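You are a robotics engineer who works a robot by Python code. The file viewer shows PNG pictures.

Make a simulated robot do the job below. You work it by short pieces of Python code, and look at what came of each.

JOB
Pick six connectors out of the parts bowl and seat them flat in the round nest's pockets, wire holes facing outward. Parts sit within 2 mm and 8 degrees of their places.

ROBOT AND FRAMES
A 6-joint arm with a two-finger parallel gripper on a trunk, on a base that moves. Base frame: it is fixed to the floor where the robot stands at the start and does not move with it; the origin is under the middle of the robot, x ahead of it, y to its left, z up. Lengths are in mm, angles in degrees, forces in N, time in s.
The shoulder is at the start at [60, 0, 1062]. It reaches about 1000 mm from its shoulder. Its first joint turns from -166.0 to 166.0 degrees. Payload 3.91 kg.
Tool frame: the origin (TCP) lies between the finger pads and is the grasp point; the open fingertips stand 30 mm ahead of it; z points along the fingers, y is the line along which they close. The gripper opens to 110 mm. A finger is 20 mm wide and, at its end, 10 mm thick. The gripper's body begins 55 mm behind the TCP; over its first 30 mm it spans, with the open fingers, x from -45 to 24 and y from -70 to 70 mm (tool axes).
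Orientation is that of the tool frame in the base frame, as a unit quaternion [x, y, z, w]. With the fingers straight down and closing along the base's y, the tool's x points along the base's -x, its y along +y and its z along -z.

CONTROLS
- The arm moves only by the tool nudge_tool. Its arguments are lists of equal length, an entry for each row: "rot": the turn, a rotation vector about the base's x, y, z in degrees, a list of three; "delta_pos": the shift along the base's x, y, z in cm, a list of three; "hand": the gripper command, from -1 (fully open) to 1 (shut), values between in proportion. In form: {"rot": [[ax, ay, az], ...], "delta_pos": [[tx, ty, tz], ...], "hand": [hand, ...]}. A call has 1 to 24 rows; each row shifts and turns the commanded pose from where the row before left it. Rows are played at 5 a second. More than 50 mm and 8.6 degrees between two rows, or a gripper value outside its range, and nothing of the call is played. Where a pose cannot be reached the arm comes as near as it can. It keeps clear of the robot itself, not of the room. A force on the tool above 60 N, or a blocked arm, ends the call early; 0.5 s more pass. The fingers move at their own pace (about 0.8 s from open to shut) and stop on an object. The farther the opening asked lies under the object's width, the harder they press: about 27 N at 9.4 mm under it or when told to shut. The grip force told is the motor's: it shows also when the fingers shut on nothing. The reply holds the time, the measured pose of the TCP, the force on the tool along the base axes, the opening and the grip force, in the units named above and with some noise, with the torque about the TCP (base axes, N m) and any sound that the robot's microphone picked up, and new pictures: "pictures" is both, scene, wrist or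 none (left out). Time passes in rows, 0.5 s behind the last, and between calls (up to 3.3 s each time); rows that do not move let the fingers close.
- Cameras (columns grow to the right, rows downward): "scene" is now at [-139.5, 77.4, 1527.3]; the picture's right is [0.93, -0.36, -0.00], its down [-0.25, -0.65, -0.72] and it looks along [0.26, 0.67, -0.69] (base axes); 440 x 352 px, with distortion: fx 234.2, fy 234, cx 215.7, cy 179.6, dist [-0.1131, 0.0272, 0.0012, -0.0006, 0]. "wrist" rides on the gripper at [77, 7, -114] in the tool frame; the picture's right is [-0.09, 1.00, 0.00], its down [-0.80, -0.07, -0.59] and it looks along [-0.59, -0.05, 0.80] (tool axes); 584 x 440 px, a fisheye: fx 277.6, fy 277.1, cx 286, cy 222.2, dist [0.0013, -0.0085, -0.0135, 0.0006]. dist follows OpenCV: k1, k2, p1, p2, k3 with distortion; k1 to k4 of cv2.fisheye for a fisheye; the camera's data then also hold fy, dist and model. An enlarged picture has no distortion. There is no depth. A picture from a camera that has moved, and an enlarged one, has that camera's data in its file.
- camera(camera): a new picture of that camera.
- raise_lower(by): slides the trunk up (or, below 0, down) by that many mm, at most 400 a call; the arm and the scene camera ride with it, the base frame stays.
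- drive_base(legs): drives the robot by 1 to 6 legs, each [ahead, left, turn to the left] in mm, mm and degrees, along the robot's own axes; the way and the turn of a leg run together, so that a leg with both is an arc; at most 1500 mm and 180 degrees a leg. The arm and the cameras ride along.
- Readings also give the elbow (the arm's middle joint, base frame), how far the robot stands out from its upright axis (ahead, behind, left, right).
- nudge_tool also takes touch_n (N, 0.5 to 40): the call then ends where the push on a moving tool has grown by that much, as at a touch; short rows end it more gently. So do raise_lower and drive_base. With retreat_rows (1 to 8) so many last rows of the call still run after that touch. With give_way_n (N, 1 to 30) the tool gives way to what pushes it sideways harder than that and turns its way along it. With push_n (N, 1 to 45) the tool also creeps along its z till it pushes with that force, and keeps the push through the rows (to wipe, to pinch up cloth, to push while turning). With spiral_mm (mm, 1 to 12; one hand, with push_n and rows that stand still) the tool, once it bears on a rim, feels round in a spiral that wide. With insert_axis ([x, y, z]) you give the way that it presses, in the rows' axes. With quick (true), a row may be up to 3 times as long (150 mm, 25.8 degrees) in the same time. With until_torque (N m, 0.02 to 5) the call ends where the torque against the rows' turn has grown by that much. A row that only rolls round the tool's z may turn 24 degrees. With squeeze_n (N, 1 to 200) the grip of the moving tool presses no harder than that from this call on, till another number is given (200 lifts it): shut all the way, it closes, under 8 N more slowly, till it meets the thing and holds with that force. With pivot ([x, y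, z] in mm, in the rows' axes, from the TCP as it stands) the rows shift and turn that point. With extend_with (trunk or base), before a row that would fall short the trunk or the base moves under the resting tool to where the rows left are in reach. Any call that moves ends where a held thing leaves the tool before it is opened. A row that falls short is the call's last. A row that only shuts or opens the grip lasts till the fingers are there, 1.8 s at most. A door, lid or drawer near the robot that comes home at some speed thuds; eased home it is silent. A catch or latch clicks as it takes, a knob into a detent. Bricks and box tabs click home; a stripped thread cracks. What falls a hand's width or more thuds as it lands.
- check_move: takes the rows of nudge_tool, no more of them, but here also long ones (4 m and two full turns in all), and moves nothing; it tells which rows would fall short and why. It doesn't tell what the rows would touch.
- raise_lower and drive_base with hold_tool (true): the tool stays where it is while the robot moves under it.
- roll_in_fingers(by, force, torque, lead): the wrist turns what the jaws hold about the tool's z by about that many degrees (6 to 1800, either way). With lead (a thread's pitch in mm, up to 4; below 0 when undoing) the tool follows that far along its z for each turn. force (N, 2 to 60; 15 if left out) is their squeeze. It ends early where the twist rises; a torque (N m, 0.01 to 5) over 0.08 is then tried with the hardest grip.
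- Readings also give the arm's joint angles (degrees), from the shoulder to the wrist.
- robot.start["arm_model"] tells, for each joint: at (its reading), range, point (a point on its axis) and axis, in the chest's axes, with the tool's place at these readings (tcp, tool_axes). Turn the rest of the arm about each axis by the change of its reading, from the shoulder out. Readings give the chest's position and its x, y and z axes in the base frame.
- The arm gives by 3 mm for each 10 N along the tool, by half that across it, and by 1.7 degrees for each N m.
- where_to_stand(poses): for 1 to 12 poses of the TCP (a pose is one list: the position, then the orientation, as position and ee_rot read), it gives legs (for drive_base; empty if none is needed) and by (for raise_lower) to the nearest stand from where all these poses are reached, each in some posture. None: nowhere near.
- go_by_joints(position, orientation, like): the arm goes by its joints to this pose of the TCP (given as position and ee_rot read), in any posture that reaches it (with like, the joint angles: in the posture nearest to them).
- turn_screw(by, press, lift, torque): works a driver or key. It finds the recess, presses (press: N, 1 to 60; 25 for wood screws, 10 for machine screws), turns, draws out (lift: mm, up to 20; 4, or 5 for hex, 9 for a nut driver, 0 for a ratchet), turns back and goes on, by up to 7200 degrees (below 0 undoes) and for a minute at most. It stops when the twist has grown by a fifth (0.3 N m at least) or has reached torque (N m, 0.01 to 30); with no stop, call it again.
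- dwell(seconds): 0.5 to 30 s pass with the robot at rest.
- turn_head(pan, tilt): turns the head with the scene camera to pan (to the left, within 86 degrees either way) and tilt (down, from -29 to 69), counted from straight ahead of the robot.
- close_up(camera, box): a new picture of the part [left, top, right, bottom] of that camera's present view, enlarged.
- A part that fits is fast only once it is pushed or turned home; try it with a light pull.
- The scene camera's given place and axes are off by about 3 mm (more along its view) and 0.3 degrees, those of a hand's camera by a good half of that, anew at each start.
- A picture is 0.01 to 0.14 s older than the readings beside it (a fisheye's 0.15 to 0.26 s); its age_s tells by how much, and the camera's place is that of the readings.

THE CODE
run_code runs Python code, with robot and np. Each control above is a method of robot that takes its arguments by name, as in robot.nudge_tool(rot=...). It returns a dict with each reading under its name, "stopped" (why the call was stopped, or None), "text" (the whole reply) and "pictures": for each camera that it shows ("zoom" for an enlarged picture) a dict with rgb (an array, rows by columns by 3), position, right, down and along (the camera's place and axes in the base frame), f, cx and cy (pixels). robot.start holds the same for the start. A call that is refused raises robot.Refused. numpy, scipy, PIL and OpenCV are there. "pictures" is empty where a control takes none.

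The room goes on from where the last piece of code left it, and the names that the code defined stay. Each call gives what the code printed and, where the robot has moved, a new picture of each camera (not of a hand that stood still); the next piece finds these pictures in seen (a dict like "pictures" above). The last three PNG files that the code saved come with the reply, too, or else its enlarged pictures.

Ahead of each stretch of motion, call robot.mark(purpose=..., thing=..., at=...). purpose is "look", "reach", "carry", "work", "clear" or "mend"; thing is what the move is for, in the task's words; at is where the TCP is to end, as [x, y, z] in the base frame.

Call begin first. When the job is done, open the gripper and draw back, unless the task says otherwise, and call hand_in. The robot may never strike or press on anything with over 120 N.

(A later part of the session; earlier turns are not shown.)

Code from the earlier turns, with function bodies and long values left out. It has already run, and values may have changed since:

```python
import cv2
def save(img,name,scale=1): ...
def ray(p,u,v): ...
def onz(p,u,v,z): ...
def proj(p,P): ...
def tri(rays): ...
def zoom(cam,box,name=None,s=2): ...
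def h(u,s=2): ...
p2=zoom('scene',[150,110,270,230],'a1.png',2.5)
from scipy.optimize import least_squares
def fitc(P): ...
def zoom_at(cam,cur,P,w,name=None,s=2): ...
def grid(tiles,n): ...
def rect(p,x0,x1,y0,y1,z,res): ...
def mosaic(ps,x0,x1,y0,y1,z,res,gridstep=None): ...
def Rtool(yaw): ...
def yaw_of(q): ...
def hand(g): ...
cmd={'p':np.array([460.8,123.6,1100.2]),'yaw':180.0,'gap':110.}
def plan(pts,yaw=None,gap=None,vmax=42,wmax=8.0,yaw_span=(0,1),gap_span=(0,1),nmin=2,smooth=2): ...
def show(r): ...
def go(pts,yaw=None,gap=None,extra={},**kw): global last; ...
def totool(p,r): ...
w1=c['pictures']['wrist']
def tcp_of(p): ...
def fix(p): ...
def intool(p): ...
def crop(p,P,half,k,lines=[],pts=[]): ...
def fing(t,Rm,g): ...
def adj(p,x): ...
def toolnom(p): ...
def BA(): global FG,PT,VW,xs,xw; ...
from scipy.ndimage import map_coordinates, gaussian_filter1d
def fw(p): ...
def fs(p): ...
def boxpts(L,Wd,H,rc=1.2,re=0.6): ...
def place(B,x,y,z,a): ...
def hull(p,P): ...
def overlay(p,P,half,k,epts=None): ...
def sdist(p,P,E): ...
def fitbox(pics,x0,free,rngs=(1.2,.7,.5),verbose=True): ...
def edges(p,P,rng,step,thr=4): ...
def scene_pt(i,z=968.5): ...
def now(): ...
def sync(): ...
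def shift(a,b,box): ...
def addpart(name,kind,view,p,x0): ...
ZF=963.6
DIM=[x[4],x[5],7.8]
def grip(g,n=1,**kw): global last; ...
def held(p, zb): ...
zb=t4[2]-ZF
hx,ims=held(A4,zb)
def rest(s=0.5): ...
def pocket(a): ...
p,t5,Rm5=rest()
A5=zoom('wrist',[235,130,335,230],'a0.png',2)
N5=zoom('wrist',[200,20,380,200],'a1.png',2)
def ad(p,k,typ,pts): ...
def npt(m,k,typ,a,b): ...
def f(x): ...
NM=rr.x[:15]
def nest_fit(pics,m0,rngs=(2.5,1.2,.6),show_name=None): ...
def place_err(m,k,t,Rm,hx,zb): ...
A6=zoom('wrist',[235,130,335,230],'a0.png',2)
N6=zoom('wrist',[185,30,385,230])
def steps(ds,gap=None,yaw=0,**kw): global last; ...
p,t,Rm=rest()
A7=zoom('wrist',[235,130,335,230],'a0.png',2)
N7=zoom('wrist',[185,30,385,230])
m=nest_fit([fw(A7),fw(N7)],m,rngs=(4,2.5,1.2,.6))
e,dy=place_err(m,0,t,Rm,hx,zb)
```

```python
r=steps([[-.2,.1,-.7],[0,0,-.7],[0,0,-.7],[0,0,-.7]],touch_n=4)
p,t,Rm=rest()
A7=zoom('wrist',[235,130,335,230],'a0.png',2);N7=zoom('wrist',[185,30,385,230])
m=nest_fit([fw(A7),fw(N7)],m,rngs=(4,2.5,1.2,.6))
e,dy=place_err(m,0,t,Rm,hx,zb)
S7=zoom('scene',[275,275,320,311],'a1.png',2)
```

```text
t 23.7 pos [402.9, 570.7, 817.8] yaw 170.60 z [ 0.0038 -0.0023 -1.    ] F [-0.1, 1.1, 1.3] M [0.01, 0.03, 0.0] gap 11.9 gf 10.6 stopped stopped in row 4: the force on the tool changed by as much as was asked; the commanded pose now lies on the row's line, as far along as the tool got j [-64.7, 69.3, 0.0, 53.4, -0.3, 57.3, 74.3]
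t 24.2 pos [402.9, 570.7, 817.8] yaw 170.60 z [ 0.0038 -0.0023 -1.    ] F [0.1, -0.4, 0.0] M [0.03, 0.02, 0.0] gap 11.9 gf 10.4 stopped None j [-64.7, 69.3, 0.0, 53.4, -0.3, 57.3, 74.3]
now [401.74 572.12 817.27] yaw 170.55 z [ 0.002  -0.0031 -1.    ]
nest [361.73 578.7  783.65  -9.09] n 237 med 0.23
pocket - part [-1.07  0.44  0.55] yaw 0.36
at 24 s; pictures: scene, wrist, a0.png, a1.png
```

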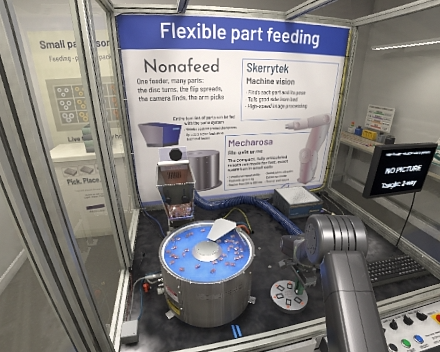

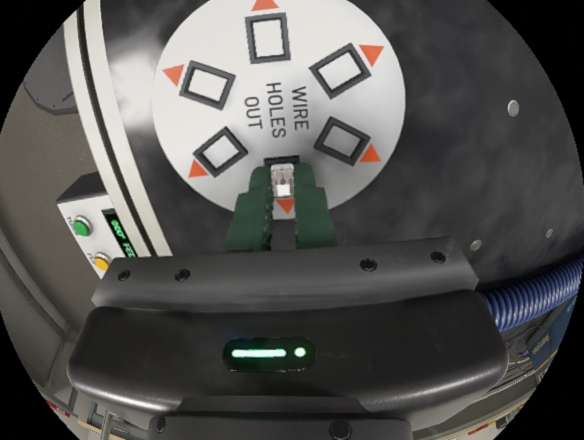

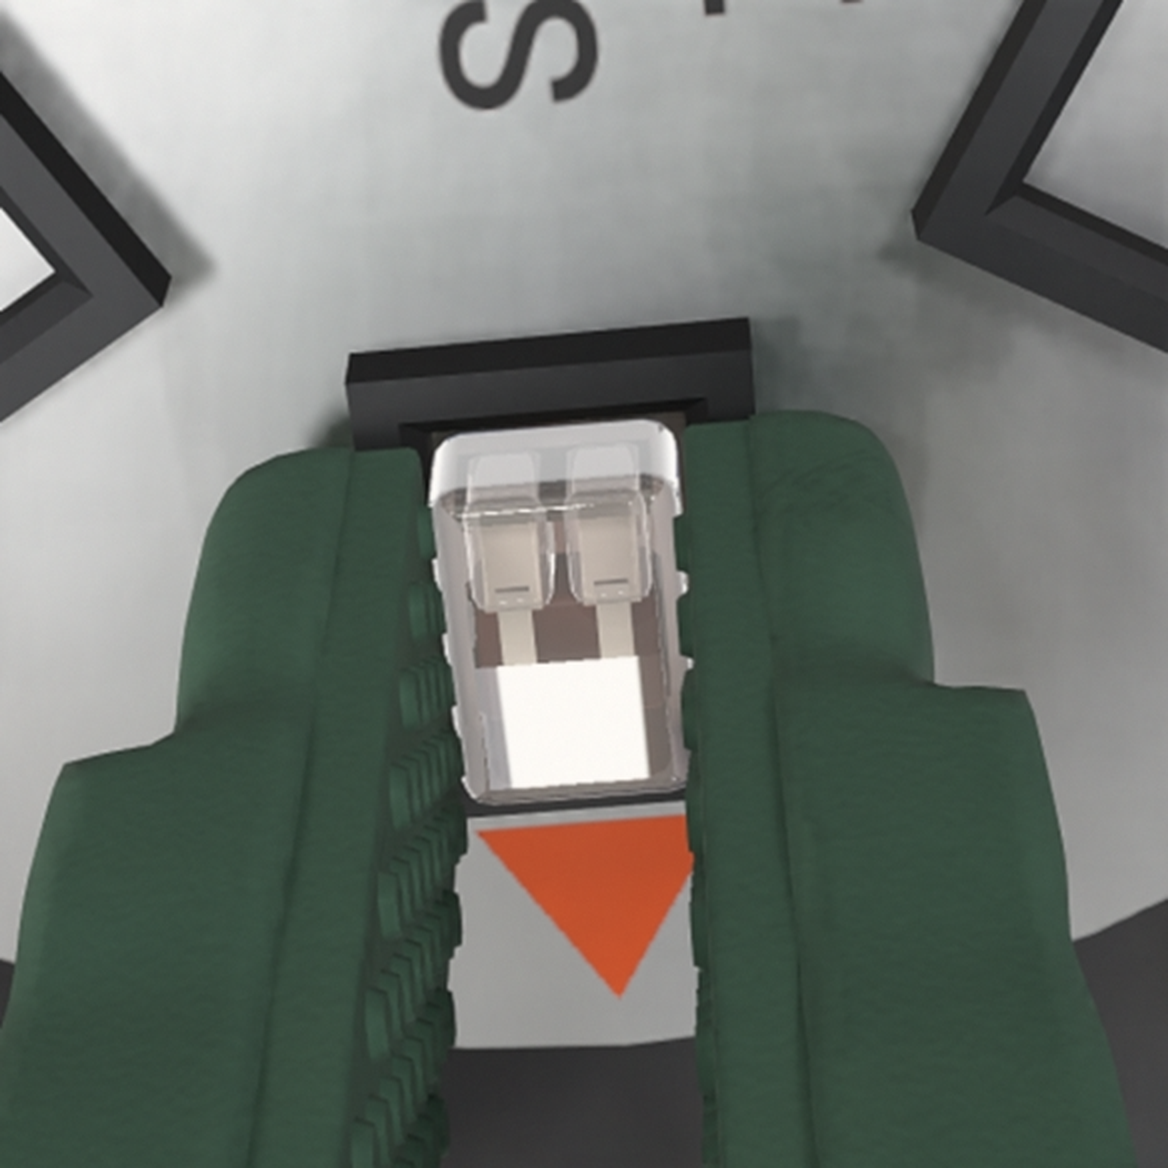

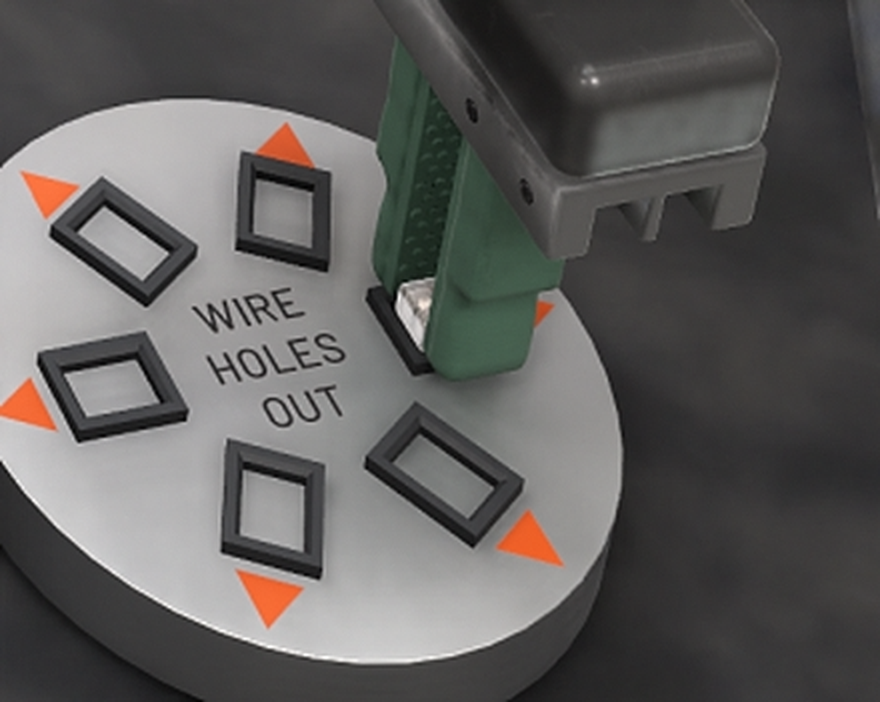

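```python
robot.mark(purpose='clear',thing='first connector in its pocket',at=[402,572,850])
r=grip(18)
r=go([cmd['p']+[0,0,32]],vmax=14)
p,t,Rm=rest()
A8=zoom('wrist',[240,115,330,205],'a0.png',2);N8=zoom('wrist',[185,10,385,210])
m=nest_fit([fw(A8),fw(N8)],m,rngs=(4,2.5,1.2,.6))
c=npt(m,0,'ib',0,0)
save(overlay(fw(A8),place(boxpts(*DIM),*c,m[3]),150,3),'a1.png')
S8=zoom('scene',[275,275,320,311],'a2.png',2)
```

```text
t 24.7 pos [402.8, 570.8, 818.0] yaw 171.05 z [-0.0023 -0.0038 -1.    ] F [-0.2, -0.3, -0.2] M [0.03, -0.02, -0.03] gap 17.8 gf 0.1 stopped None j [-64.6, 69.3, 0.0, 53.2, 0.1, 57.6, 73.6]
t 25.9 pos [402.2, 571.4, 849.7] yaw 171.05 z [-0.0023 -0.0038 -1.    ] F [-1.1, -0.7, 0.0] M [-0.01, 0.0, -0.01] gap 17.8 gf 0.0 stopped None j [-64.7, 66.4, 0.0, 53.4, 0.1, 60.3, 73.7]
t 26.4 pos [402.2, 571.5, 849.6] yaw 171.05 z [-0.0023 -0.0038 -1.    ] F [0.3, -0.1, -0.2] M [-0.02, 0.01, 0.01] gap 17.8 gf 0.1 stopped None j [-64.7, 66.4, 0.0, 53.4, 0.1, 60.3, 73.7]
now [401.34 571.53 850.13] yaw 170.92 z [-0.0043 -0.0037 -0.9999]
nest [361.97 577.51 784.27  -9.08] n 299 med 0.1
at 26 s; pictures: scene, wrist, a0.png, a1.png, a2.png
```

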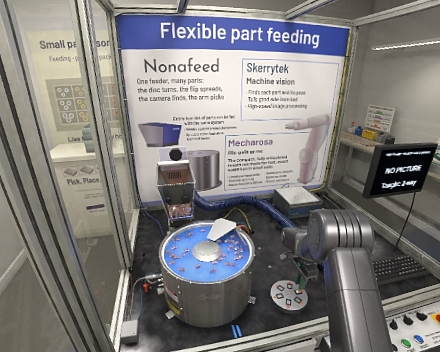

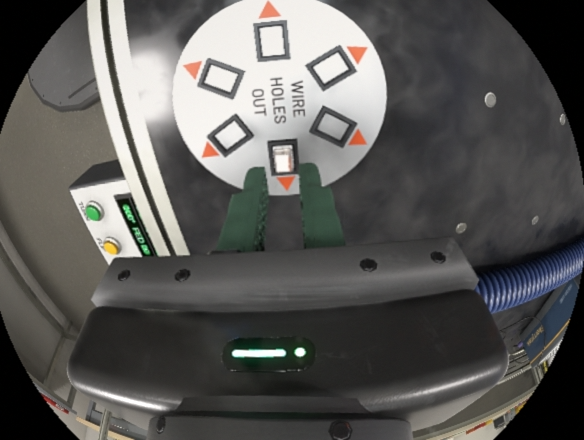

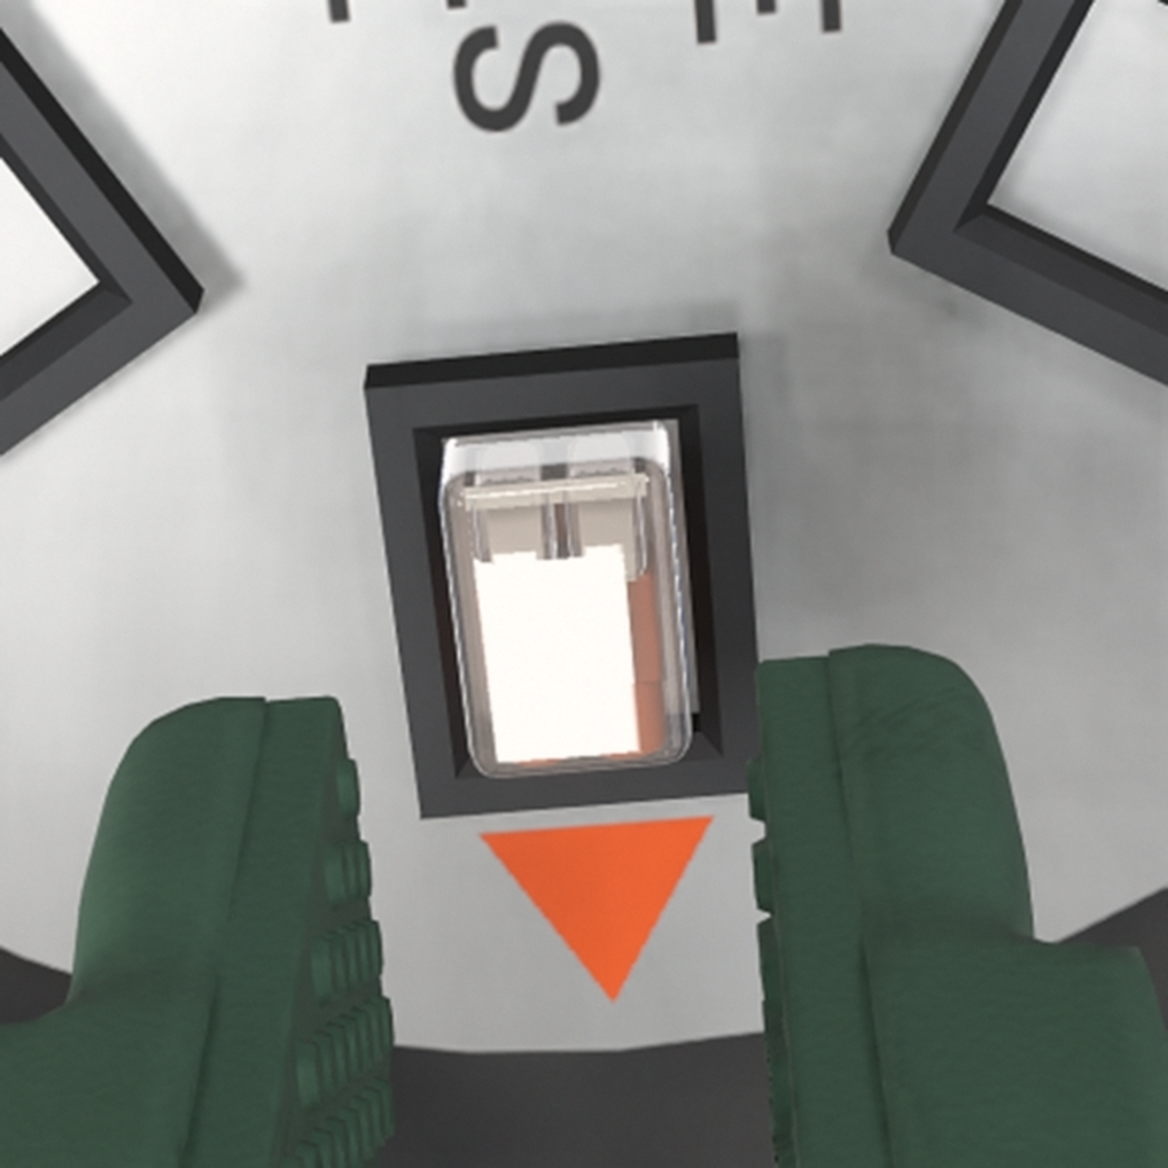

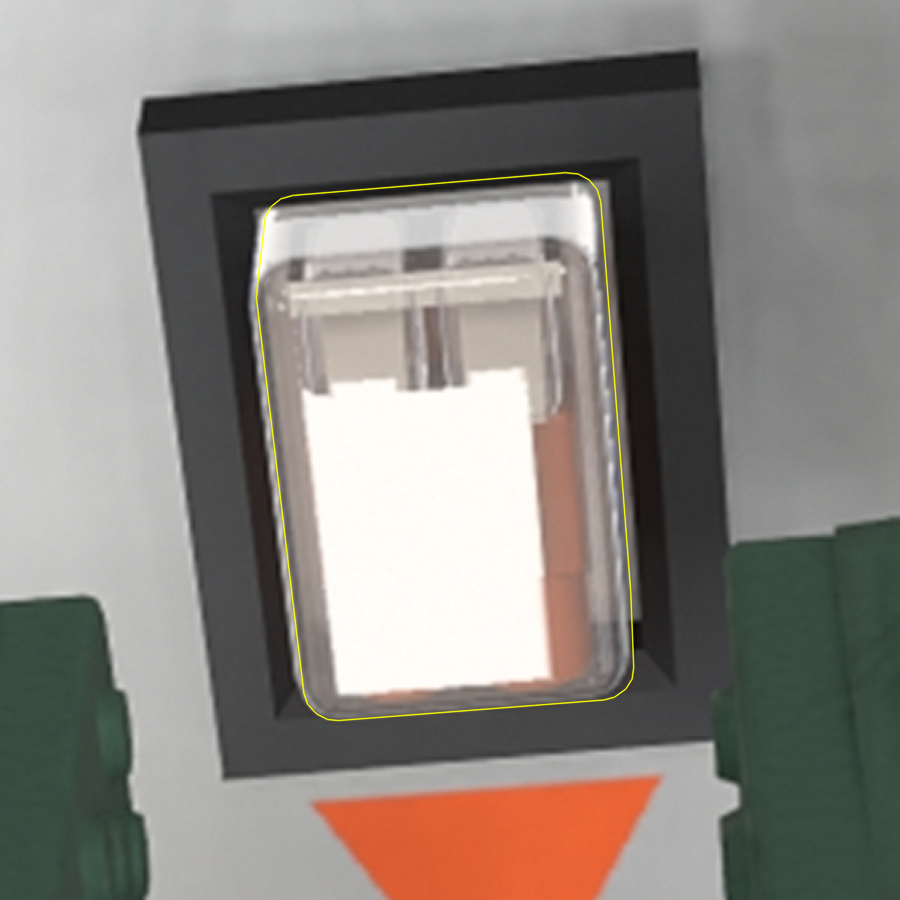

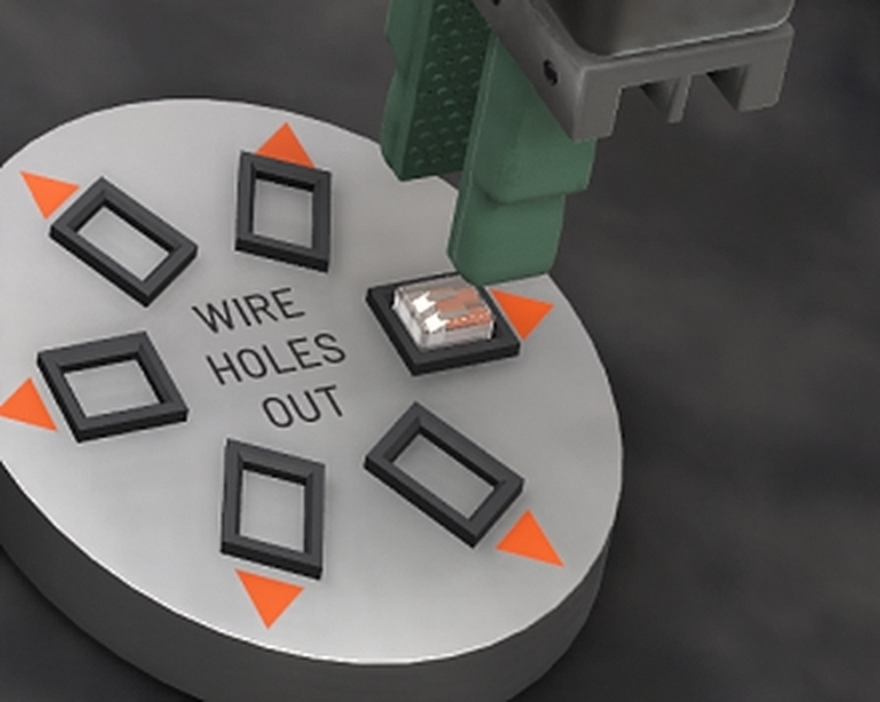

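```python
cur=robot.camera(camera='scene')['pictures']['scene']
ang={0:163,2:30,4:22,8:180,9:155,10:-8,11:3,12:155,22:0,27:12,28:140,29:5,30:165,32:0,5:177,6:3,25:0,23:-5}
PP={};ims=[]
for i,a in ang.items():
    P=scene_pt(i,967.5);q=fs(zoom_at('scene',cur,P,40))
    x,im=fitbox([q],[P[0],P[1],ZF,a]+DIM,[0,1,3],rngs=(2.5,1.5,1,.7,.5),verbose=False);PP[i]=x[:4];print(i,x[:4].round(1))
    im=im[0].copy();cv2.putText(im,str(i),(5,40),0,1.3,(255,255,0),2);ims.append(im)
save(grid(ims,6),'a0.png',.5)
for i,a in {1:10,31:92,14:70,16:70,26:80}.items():
    P=scene_pt(i,969.8);PP[i]=np.array([P[0],P[1],ZF,a])
def rectpts(x,y,a,l,w,n=25):
    s=np.linspace(-1,1,n);Q=np.r_[np.c_[s*l,np.full(n,w)],np.c_[s*l,np.full(n,-w)],np.c_[np.full(n,l),s*w],np.c_[np.full(n,-l),s*w]]
    return place(np.c_[Q,np.zeros(len(Q))],x,y,0,a)[:,:2]
def clearance(i,off=0,gap=18,gone=()):
    x,y,_,a=PP[i];out={}
    ob={j:rectpts(v[0],v[1],v[3],9,4.2 if j in(1,31,14,16,26) else 6.2) for j,v in PP.items() if j!=i and j not in gone}
    th=np.linspace(0,6.283,720);ob['wall']=np.c_[79+153*np.cos(th),738+153*np.sin(th)];ob['dome']=np.c_[79+56*np.cos(th),738+56*np.sin(th)]
    ca,sa=np.cos(np.radians(a)),np.sin(np.radians(a))
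    for j,Q in ob.items():
        u=(Q[:,0]-x)*ca+(Q[:,1]-y)*sa-off;v=np.abs(-(Q[:,0]-x)*sa+(Q[:,1]-y)*ca)-(gap/2+5.4)
        du,dv=np.abs(u)-10,np.abs(v)-5.4
        out[j]=(np.hypot(np.maximum(du,0),np.maximum(dv,0))+np.minimum(np.maximum(du,dv),0)).min()
    return [(j,round(float(d),1)) for j,d in sorted(out.items(),key=lambda a:a[1])[:3]]
for i in [0,2,4,8,9,10,22,27,32,25,30]: print(i,clearance(i),clearance(i,2),clearance(i,-2))
```

```text
0 [-30.5 679.9 963.6 162.2]
2 [ 63.8 635.7 963.6  31.2]
4 [-55.9 723.1 963.6  25.9]
8 [123.5 651.1 963.6 180.2]
9 [139.5 639.9 963.6 158.6]
10 [162.6 661.9 963.6  -8.2]
11 [181.2 663.9 963.6  -0. ]
12 [177.5 686.1 963.6 148.9]
22 [ 1.026e+02  8.627e+02  9.636e+02 -5.000e-01]
27 [-31.5 797.9 963.6  15.1]
28 [-55.9 781.8 963.6 140.8]
29 [-48.3 758.5 963.6  11.3]
30 [-35.  744.1 963.6 170.5]
32 [ 7.500e+00  7.684e+02  9.636e+02 -5.000e-01]
5 [ 83.9 672.2 963.6 175. ]
6 [107.5 678.1 963.6   5.2]
25 [ -6.1 844.9 963.6  -4.9]
23 [ 50.9 859.5 963.6 -10. ]
0 [('wall', 7.8), (4, 22.6), (1, 31.9)] [('wall', 6.5), (4, 21.1), (1, 33.9)] [('wall', 9.1), (4, 24.1), (1, 29.9)]
2 [(5, 15.3), ('dome', 26.0), (1, 26.4)] [(5, 13.3), ('dome', 24.6), (1, 26.4)] [(5, 17.3), (1, 26.4), ('wall', 26.6)]
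4 [('wall', 0.7), (29, 5.3), (30, 6.9)] [('wall', 2.3), (29, 4.8), (30, 4.9)] [('wall', -0.7), (29, 6.3), (30, 8.9)]
8 [(9, -4.7), (6, 1.6), ('dome', 19.4)] [(9, -2.7), (6, 1.4), (5, 18.5)] [(9, -5.3), (6, 1.7), (10, 17.5)]
9 [(8, 1.0), (10, 1.0), (11, 16.4)] [(8, -0.6), (10, 1.0), (11, 18.1)] [(10, 1.0), (8, 2.8), (11, 14.7)]
10 [(11, -0.6), (12, 0.2), (9, 1.2)] [(11, -0.8), (12, -0.4), (9, 2.0)] [(11, 0.3), (9, 0.7), (12, 0.9)]
22 [('wall', 4.7), (23, 32.8), ('dome', 49.8)] [('wall', 4.3), (23, 34.7), ('dome', 50.1)] [('wall', 5.1), (23, 30.8), ('dome', 49.6)]
27 [('wall', 6.2), (28, 7.4), (26, 8.4)] [(26, 7.6), ('wall', 7.6), (28, 9.4)] [('wall', 4.9), (28, 5.4), (26, 9.2)]
32 [(31, 2.0), ('dome', 6.5), (27, 19.8)] [(31, 4.0), ('dome', 4.6), (27, 21.7)] [(31, 0.0), ('dome', 8.5), (27, 17.9)]
25 [('wall', -3.4), (26, 5.8), (27, 21.0)] [('wall', -2.4), (26, 7.8), (27, 21.5)] [('wall', -4.4), (26, 3.9), (27, 20.6)]
30 [(29, -3.8), (4, -0.5), (31, 9.9)] [(29, -5.2), (4, -1.7), (28, 10.8)] [(29, -2.3), (4, 0.9), (31, 7.9)]
at 26 s; pictures: a0.png
```

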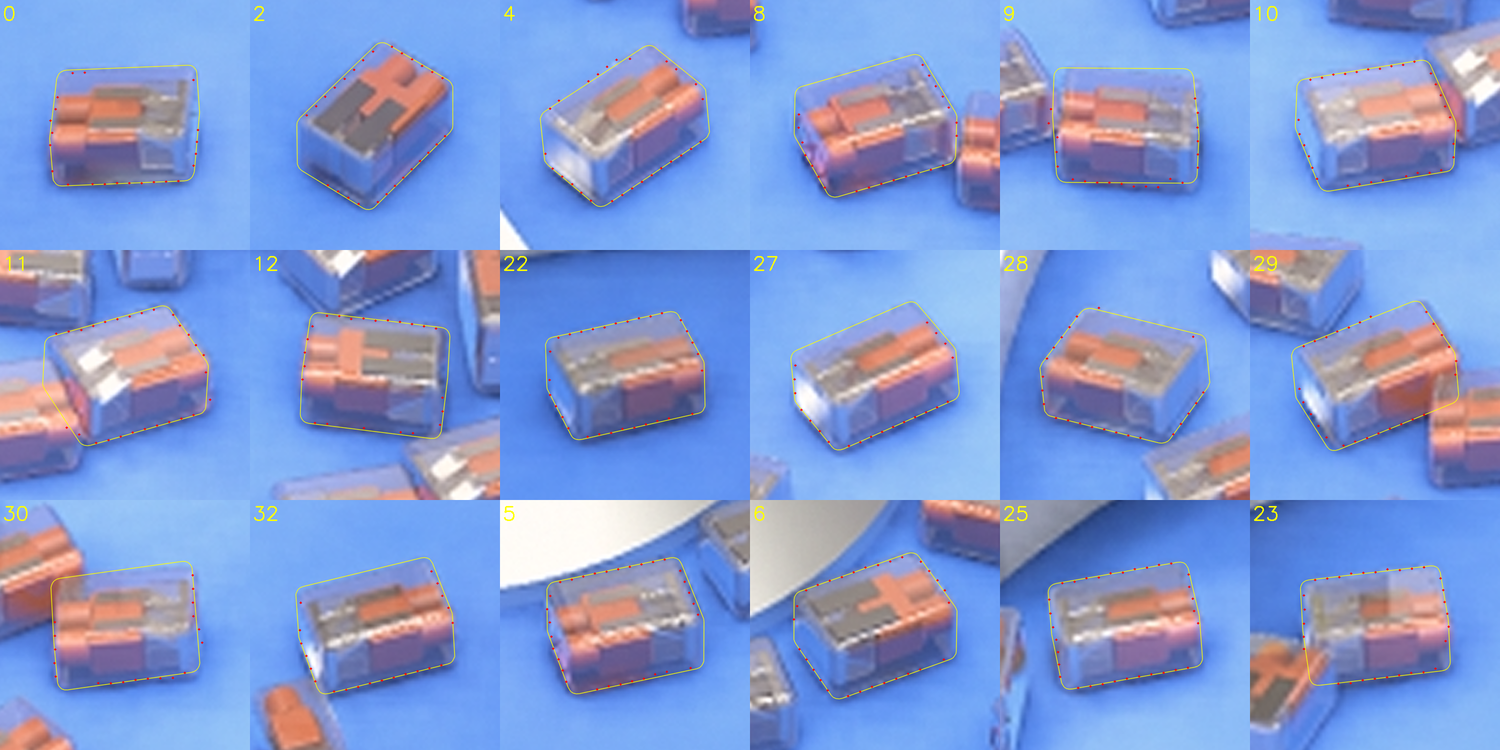

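```python
HZ=zoom('scene',[140,155,220,235],'a0.png',2.5)
print(HZ['rgb'].shape)
save(w1['rgb'][0:240,440:584],'a1.png',4)
for u in [(243,140),(420,122)]:
    print([onz(fs(p2),*h(u,2.5),z).round(0) for z in (1000,1020,1040,1060)])
    print(proj(fw(w1),[onz(fs(p2),*h(u,2.5),z) for z in (1000,1020,1040,1060)]).round(0).tolist())
```

```text
(351, 440, 3)
[array([ -22.,  960., 1000.]), array([ -26.,  927., 1020.]), array([ -30.,  893., 1040.]), array([ -35.,  860., 1060.])]
[[580.0, 53.0], [579.0, 47.0], [576.0, 40.0], [571.0, 32.0]]
[array([  81.,  942., 1000.]), array([  73.,  909., 1020.]), array([  65.,  877., 1040.]), array([  56.,  844., 1060.])]
[[586.0, 130.0], [587.0, 129.0], [589.0, 127.0], [592.0, 125.0]]
at 26 s; pictures: a0.png, a1.png
```

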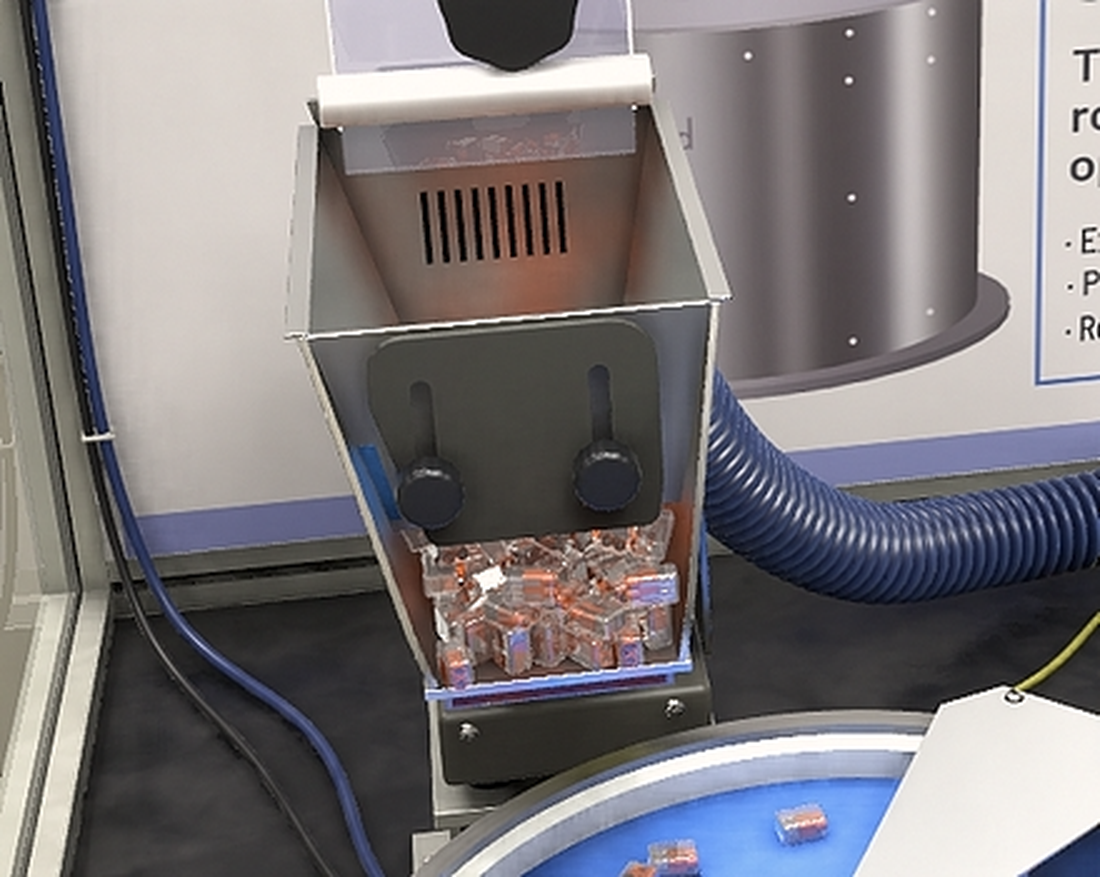

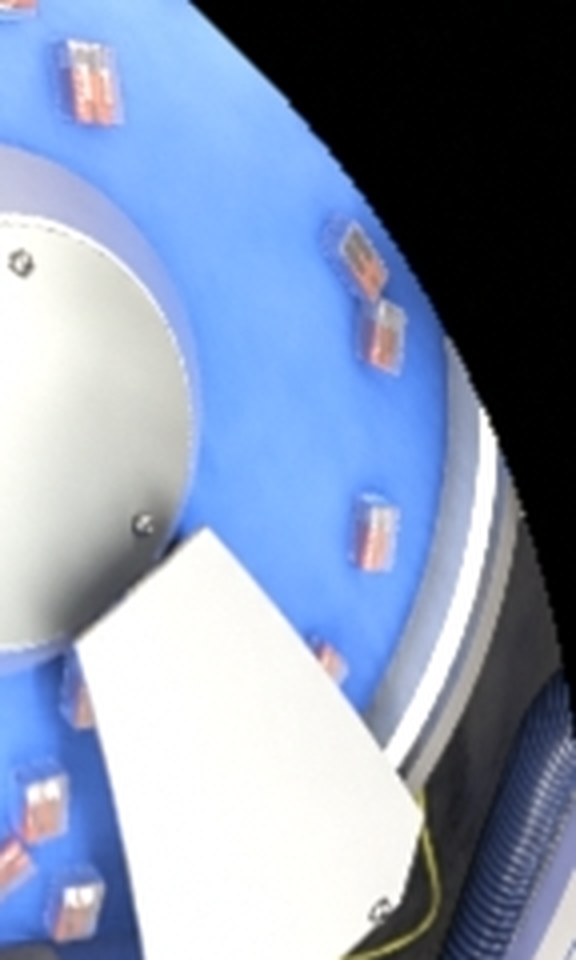

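```python
HP=np.array([[x,y,30] for x in(-10,10) for y in(-20,20)]+[[0,0,35]]+[[x,y,-28] for x in(-45,24) for y in(-40,40)]+[[x,y,-55] for x in(-45,24) for y in(-72,72)]+[[x,y,-92] for x in(60,108) for y in(-18,32)],float)
def pathcheck(pts,yaw,**kw):
    rows,X,Y,G=plan(pts,yaw,**kw);out=[]
    for x,y in zip(X,Y):
        Q=x+Rtool(y).apply(HP);rr=np.hypot(Q[:,0]-79,Q[:,1]-738)
        dr=np.maximum(0,np.maximum(rr-177,153-rr));dz=np.maximum(0,Q[:,2]-986);out.append(np.hypot(dr,dz).min())
    print('rows',len(X)-1,'step',np.linalg.norm(np.diff(X,axis=0),axis=1).max().round(1),np.abs(np.diff(Y)).max().round(1),'rim clearance',np.round(out).astype(int).tolist(),robot.check_move(**rows)['text']);return min(out)
def grasp_xy(x,off=0,lat=0):
    a=np.radians(x[3]);return np.array([x[0]+off*np.cos(a)-lat*np.sin(a),x[1]+off*np.sin(a)+lat*np.cos(a)])
def look_part(i):
    global Ah,xh,th,Rh
    p,th,Rh=rest()
    Ah=zoom('wrist',[225,115,345,235],'a0.png',2)
    best=None
    xh,ims=fitbox([fw(Ah)],list(PP[i])+DIM,[0,1,3],rngs=(3.5,2.5,1.5,1,.7,.5))
    xh,ims=fitbox([fw(Ah)],xh,[0,1,2,3],rngs=(.7,.5))
    save(ims[0],'a1.png');print('part - tcp',(xh[:3]-th).round(2))
g=grasp_xy(PP[9],-2,0.8)
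pts=[[398,572,1010],[300,600,1060],[*g,1060],[*g,1011]]
if pathcheck(pts,157)>12:
    robot.mark(purpose='reach',thing='second connector in the parts bowl',at=[float(g[0]),float(g[1]),997])
    go(pts,157);look_part(9)
```

```text
rows 16 step 40.7 1.2 rim clearance [73, 73, 73, 72, 76, 93, 117, 133, 101, 71, 48, 39, 37, 33, 20, 15, 16] every row is in reach
t 30.4 pos [141.6, 638.1, 1012.5] yaw 156.93 z [ 8.0e-04 -6.3e-03 -1.0e+00] F [0.5, 0.1, -0.9] M [0.02, -0.05, -0.03] gap 17.8 gf 0.1 stopped None j [-88.5, 51.6, 0.0, 54.7, 0.0, 73.8, 111.6]
t 30.9 pos [141.8, 637.9, 1012.6] yaw 156.93 z [ 8.0e-04 -6.3e-03 -1.0e+00] F [-0.3, -0.9, -0.5] M [-0.05, 0.03, 0.02] gap 17.8 gf 0.0 stopped None j [-88.5, 51.6, 0.0, 54.7, 0.0, 73.9, 111.6]
now [ 141.61  637.96 1013.42] yaw 156.78 z [ 5.0e-04 -3.4e-03 -1.0e+00]
[141.68 639.67 963.6  150.84  17.91  12.43   7.8 ] n 30 med 0.39
[141.15 639.96 964.83 150.87  17.91  12.43   7.8 ] n 30 med 0.11
part - tcp [ -0.46   2.   -48.59]
at 31 s; pictures: scene, wrist, a0.png, a1.png
```

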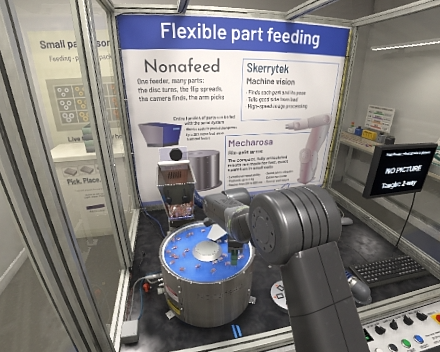

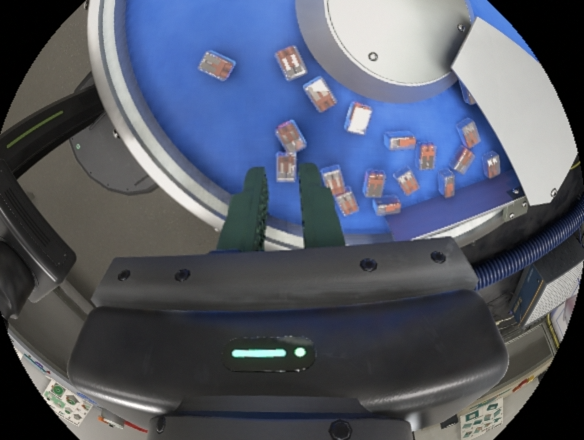

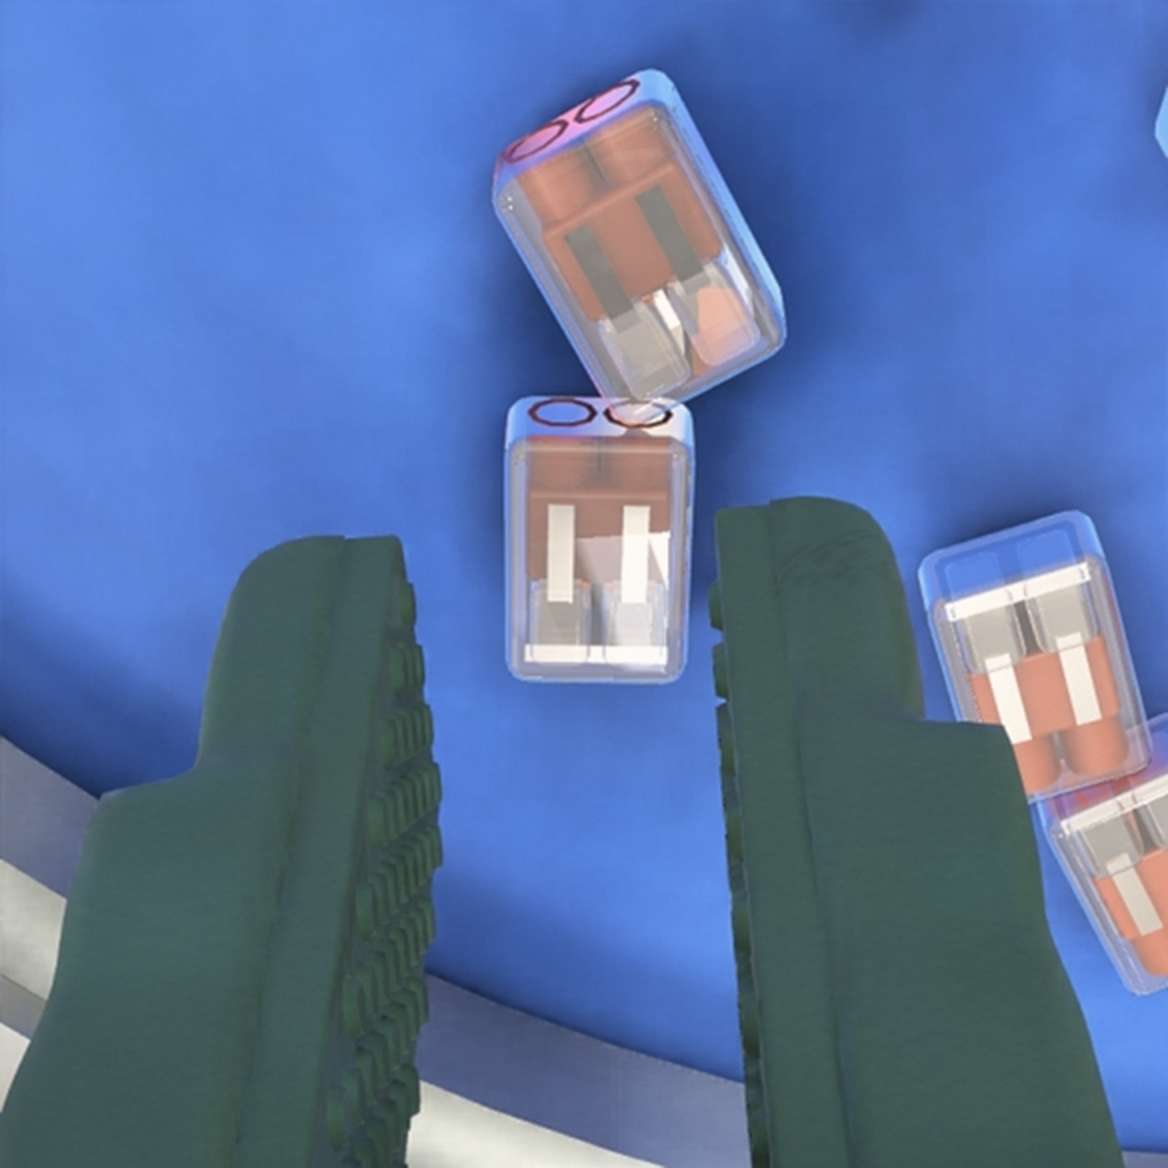

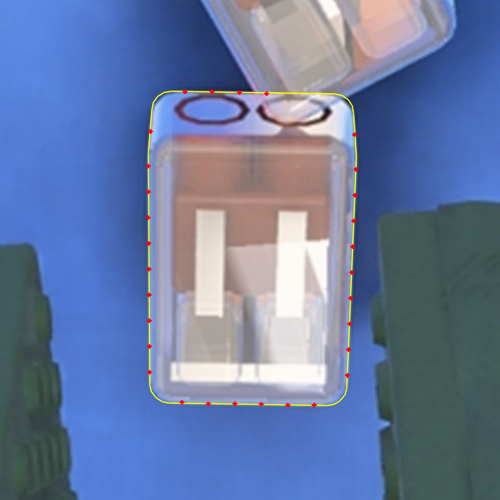

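```python
PP[9]=xh[:4];ims=[]
Bh=zoom('wrist',[290,70,420,220])
for i,pp in [(8,Ah),(10,Ah),(6,Bh),(12,Bh)]:
    x,im=fitbox([fw(pp)],[PP[i][0]+1.3,PP[i][1],xh[2],PP[i][3]]+DIM,[0,1,3],rngs=(2.5,1.5,1,.7,.5));PP[i]=x[:4];ims+=im
    fitbox([fw(pp)],x,[0,1,2,3],rngs=(.7,.5))
save(np.hstack(ims),'a0.png',.7)
for o in (0,-1,-2,-3): print(o,clearance(9,o,17.8))
print(clearance(8,0,17.8,gone=(9,)),[clearance(10,o,17.8,gone=(9,8)) for o in (-2,-3,-4)])
```

```text
[124.87 651.82 964.83 180.88  17.91  12.43   7.8 ] n 31 med 0.12
[124.94 651.78 964.57 180.83  17.91  12.43   7.8 ] n 31 med 0.11
[163.8  662.7  964.83  -8.9   17.91  12.43   7.8 ] n 29 med 0.25
[164.15 662.67 964.11  -8.78  17.91  12.43   7.8 ] n 29 med 0.31
[108.95 678.78 964.83   5.73  17.91  12.43   7.8 ] n 35 med 0.24
[108.96 678.79 964.8    5.76  17.91  12.43   7.8 ] n 35 med 0.21
[178.33 686.58 964.83 150.83  17.91  12.43   7.8 ] n 34 med 0.24
[179.09 686.68 963.64 150.84  17.91  12.43   7.8 ] n 34 med 0.07
0 [(10, 2.3), (8, 2.9), (11, 13.8)]
-1 [(10, 2.3), (8, 3.8), (11, 13.2)]
-2 [(10, 2.3), (8, 4.6), (11, 12.7)]
-3 [(10, 2.3), (8, 5.5), (11, 12.2)]
[(6, 1.8), (10, 19.4), ('dome', 19.5)] [[(11, 0.2), (12, 0.6), (14, 15.3)], [(11, 0.3), (12, 0.9), (14, 16.2)], [(11, 1.2), (12, 1.2), (14, 17.2)]]
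at 31 s; pictures: a0.png
```

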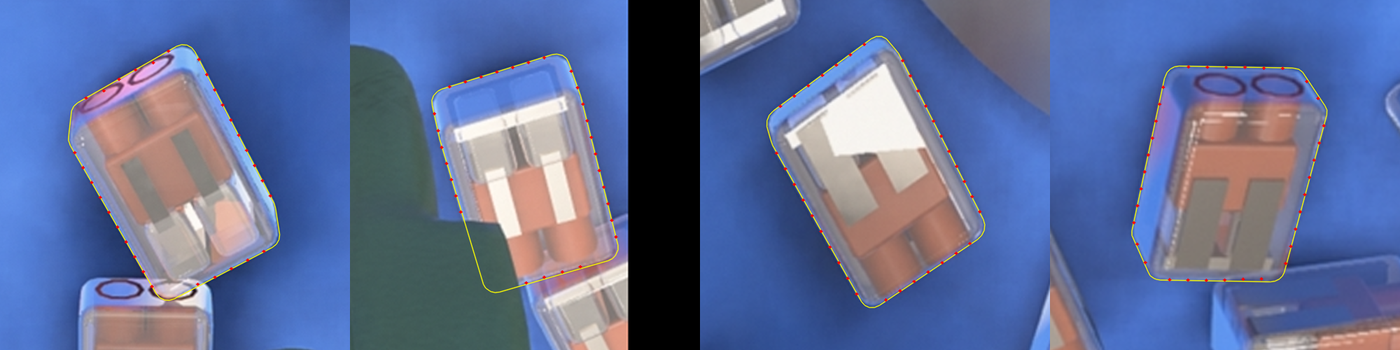

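```python
def near_yaw(a): return cmd['yaw']+(a-cmd['yaw']+90)%180-90
def pick(x,off=0,lat=0,zf=None,zbt=33.5):
    global Ag,hx,zb,tg,Rg
    g=grasp_xy(x,off,lat);zf=x[2] if zf is None else zf;z0=cmd['p'][2];rz0=last['position'][2]
    r=go([[*g,zf+zbt+8],[*g,zf+zbt]],near_yaw(x[3]),vmax=5,yaw_span=(0,.5),extra=dict(touch_n=4))
    if r['stopped']: return False
    r=grip(0,squeeze_n=12)
    p,tg,Rg=sync()
    Ag=zoom('wrist',[235,130,335,230],'a0.png',2)
    zb=z0-zf-(rz0-r['position'][2]);print('zb by reading',zb,'by camera',tg[2]-zf)
    hx,ims=held(Ag,zb);save(ims[0],'a1.png');return True
x9=xh.copy();x9[:3]=[141.3,639.9,964.5]
pick(x9,-0.5,0.2)
Bg=zoom('wrist',[240,90,340,190])
x,im=fitbox([fw(Bg)],list(PP[8])+DIM,[0,1,3],rngs=(3.5,2.5,1.5,1,.7,.5))
x,im=fitbox([fw(Bg)],x,[0,1,2,3],rngs=(.7,.5));print('zb by neighbour',tg[2]-x[2])
```

```text
t 32.2 pos [141.0, 639.5, 995.8] yaw 151.15 z [ 0.0014 -0.0024 -1.    ] F [0.7, 0.0, 0.0] M [-0.03, -0.03, -0.01] gap 17.8 gf 0.0 stopped None j [-88.5, 52.8, 0.0, 55.3, 0.0, 71.9, 117.4]
t 33.2 pos [140.8, 639.2, 995.9] yaw 151.15 z [ 9.0e-04 -4.4e-03 -1.0e+00] F [-0.7, -1.0, -0.2] M [0.02, 0.01, 0.03] gap 11.9 gf 10.3 stopped None j [-88.5, 52.9, 0.0, 55.2, 0.0, 72.0, 117.4]
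now [140.95 639.32 996.81] yaw 150.93 z [ 3.0e-04 -5.2e-03 -1.0e+00]
zb by reading 32.320021048391936 by camera 32.31012531939746
[  0.2    0.   -32.32  -0.29  17.91  12.43   7.8 ] n 10 med 0.27
[124.16 650.86 964.83 180.48  17.91  12.43   7.8 ] n 31 med 0.22
[124.19 650.84 964.74 180.44  17.91  12.43   7.8 ] n 31 med 0.05
zb by neighbour 32.07248740314833
at 33 s; pictures: scene, wrist, a0.png, a1.png
```

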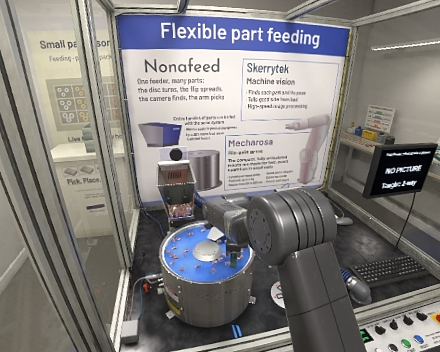

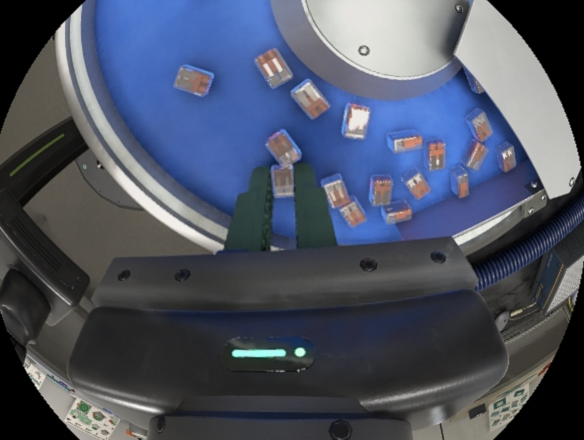

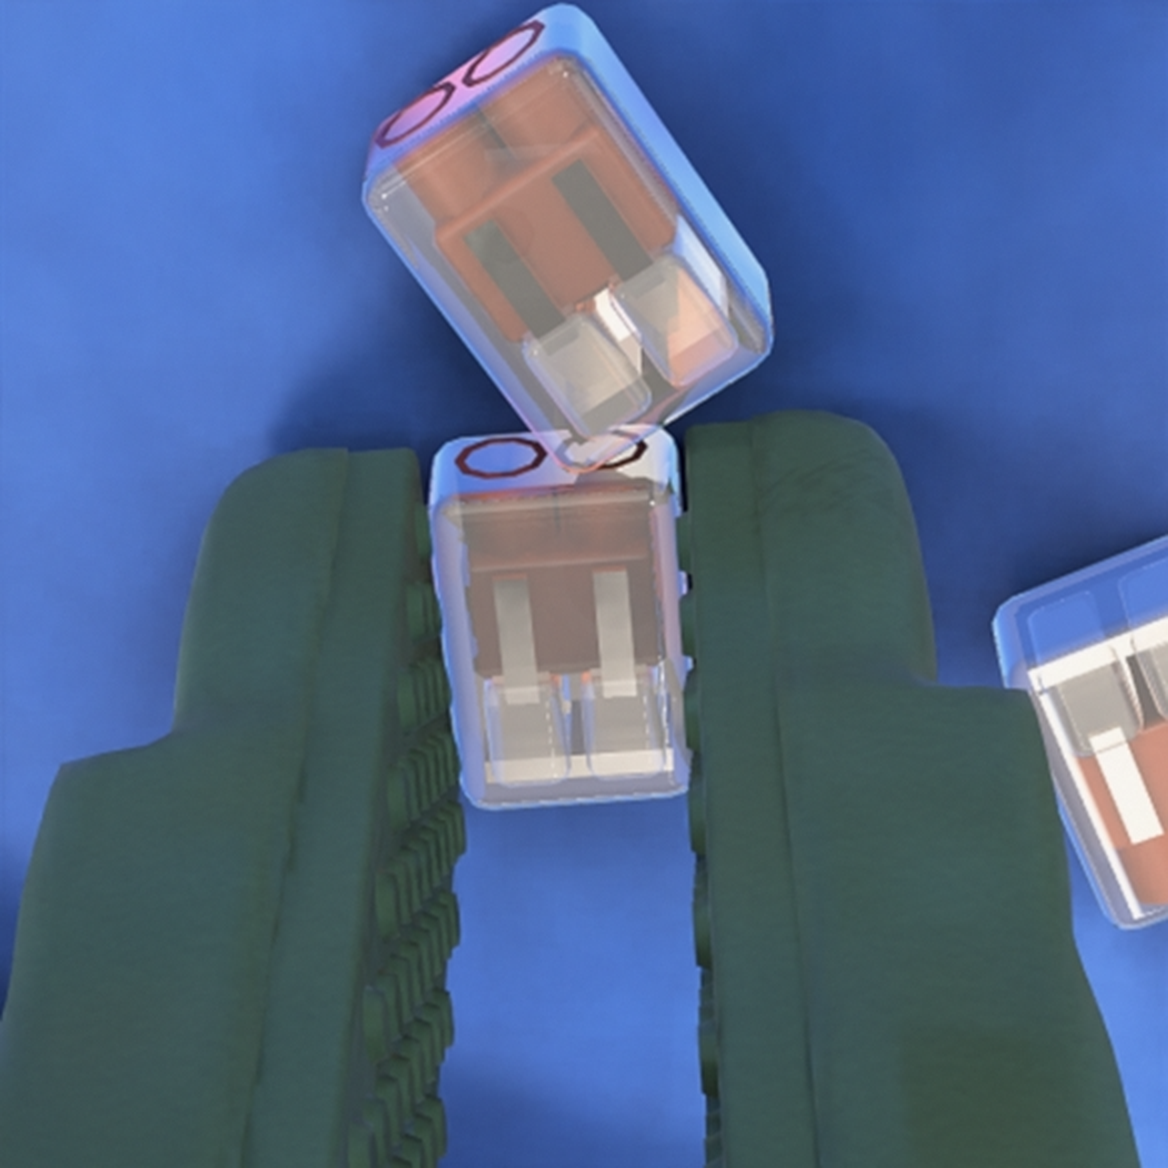

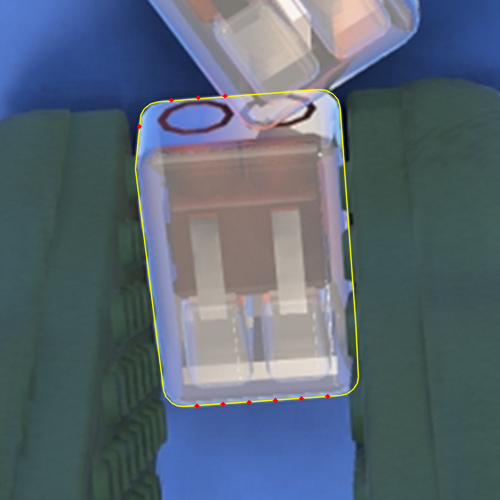

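```python
NM[:4]=[361.8,578.2,784.5,-9.07]
def look_nest(k,first=False,name='a1.png'):
    global m,e,dy,An,Nn
    p,t,Rm=rest()
    An=zoom('wrist',[235,130,335,230],'a0.png',2)
    inward=(npt(NM,k,'ib',0,0)-NM[:3])@Rm[:,0]<0
    Nn=zoom('wrist',[185,30,385,230] if inward else [195,110,375,290])
    m=nest_fit([fw(An),fw(Nn)],NM,rngs=(5,3,2.5,1.2,.6),show_name=name)
    e,dy=place_err(m,k,t,Rm,hx,zb)
def carry(k,yaw,name,via=None):
    P=npt(NM,k,'ib',0,0);c=cmd['p']
    pts=via or [[c[0],c[1],1062],[280,605,1062],[P[0]+8,P[1]-3,990]]
    pts=pts+[[P[0],P[1],828]]
    if pathcheck(pts,yaw,vmax=38,yaw_span=(.06,.6))>1:
        robot.mark(purpose='carry',thing=name+' connector to its pocket in the round nest',at=[float(P[0]),float(P[1]),818])
        go(pts,yaw,vmax=38,yaw_span=(.06,.6));look_nest(k)
P=npt(NM,2,'ib',0,0);c=cmd['p']
pathcheck([[c[0],c[1],1062],[280,605,1062],[P[0]+8,P[1]-3,990],[P[0],P[1],828]],110.9,vmax=38,yaw_span=(.06,.6))>12 and carry(2,110.9,'second')
```

```text
rows 17 step 37.4 6.2 rim clearance [17, 17, 17, 22, 37, 39, 41, 49, 61, 77, 78, 62, 50, 41, 40, 39, 38, 38] every row is in reach
rows 17 step 37.4 6.2 rim clearance [17, 17, 17, 22, 37, 39, 41, 49, 61, 77, 78, 62, 50, 41, 40, 39, 38, 38] every row is in reach
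t 37.5 pos [347.3, 614.3, 826.0] yaw 111.03 z [-0.0011 -0.0016 -1.    ] F [0.7, -0.4, -0.1] M [0.0, 0.03, 0.03] gap 11.9 gf 10.1 stopped None j [-70.4, 69.9, 0.0, 50.0, 0.0, 60.0, 139.4]
t 38.0 pos [347.4, 614.2, 826.0] yaw 111.03 z [-0.0011 -0.0016 -1.    ] F [0.7, -0.1, 0.5] M [0.0, 0.01, 0.02] gap 11.9 gf 10.5 stopped None j [-70.4, 69.9, 0.0, 50.0, 0.0, 60.0, 139.4]
now [349.05 614.79 827.99] yaw 110.97 z [-8.0000e-04 -8.0000e-04 -1.0001e+00]
nest [363.64 578.08 785.55  -9.06] n 97 med 0.21
pocket - part [  0.44   0.38 -10.12] yaw -0.03
at 38 s; pictures: scene, wrist, a0.png, a1.png
```

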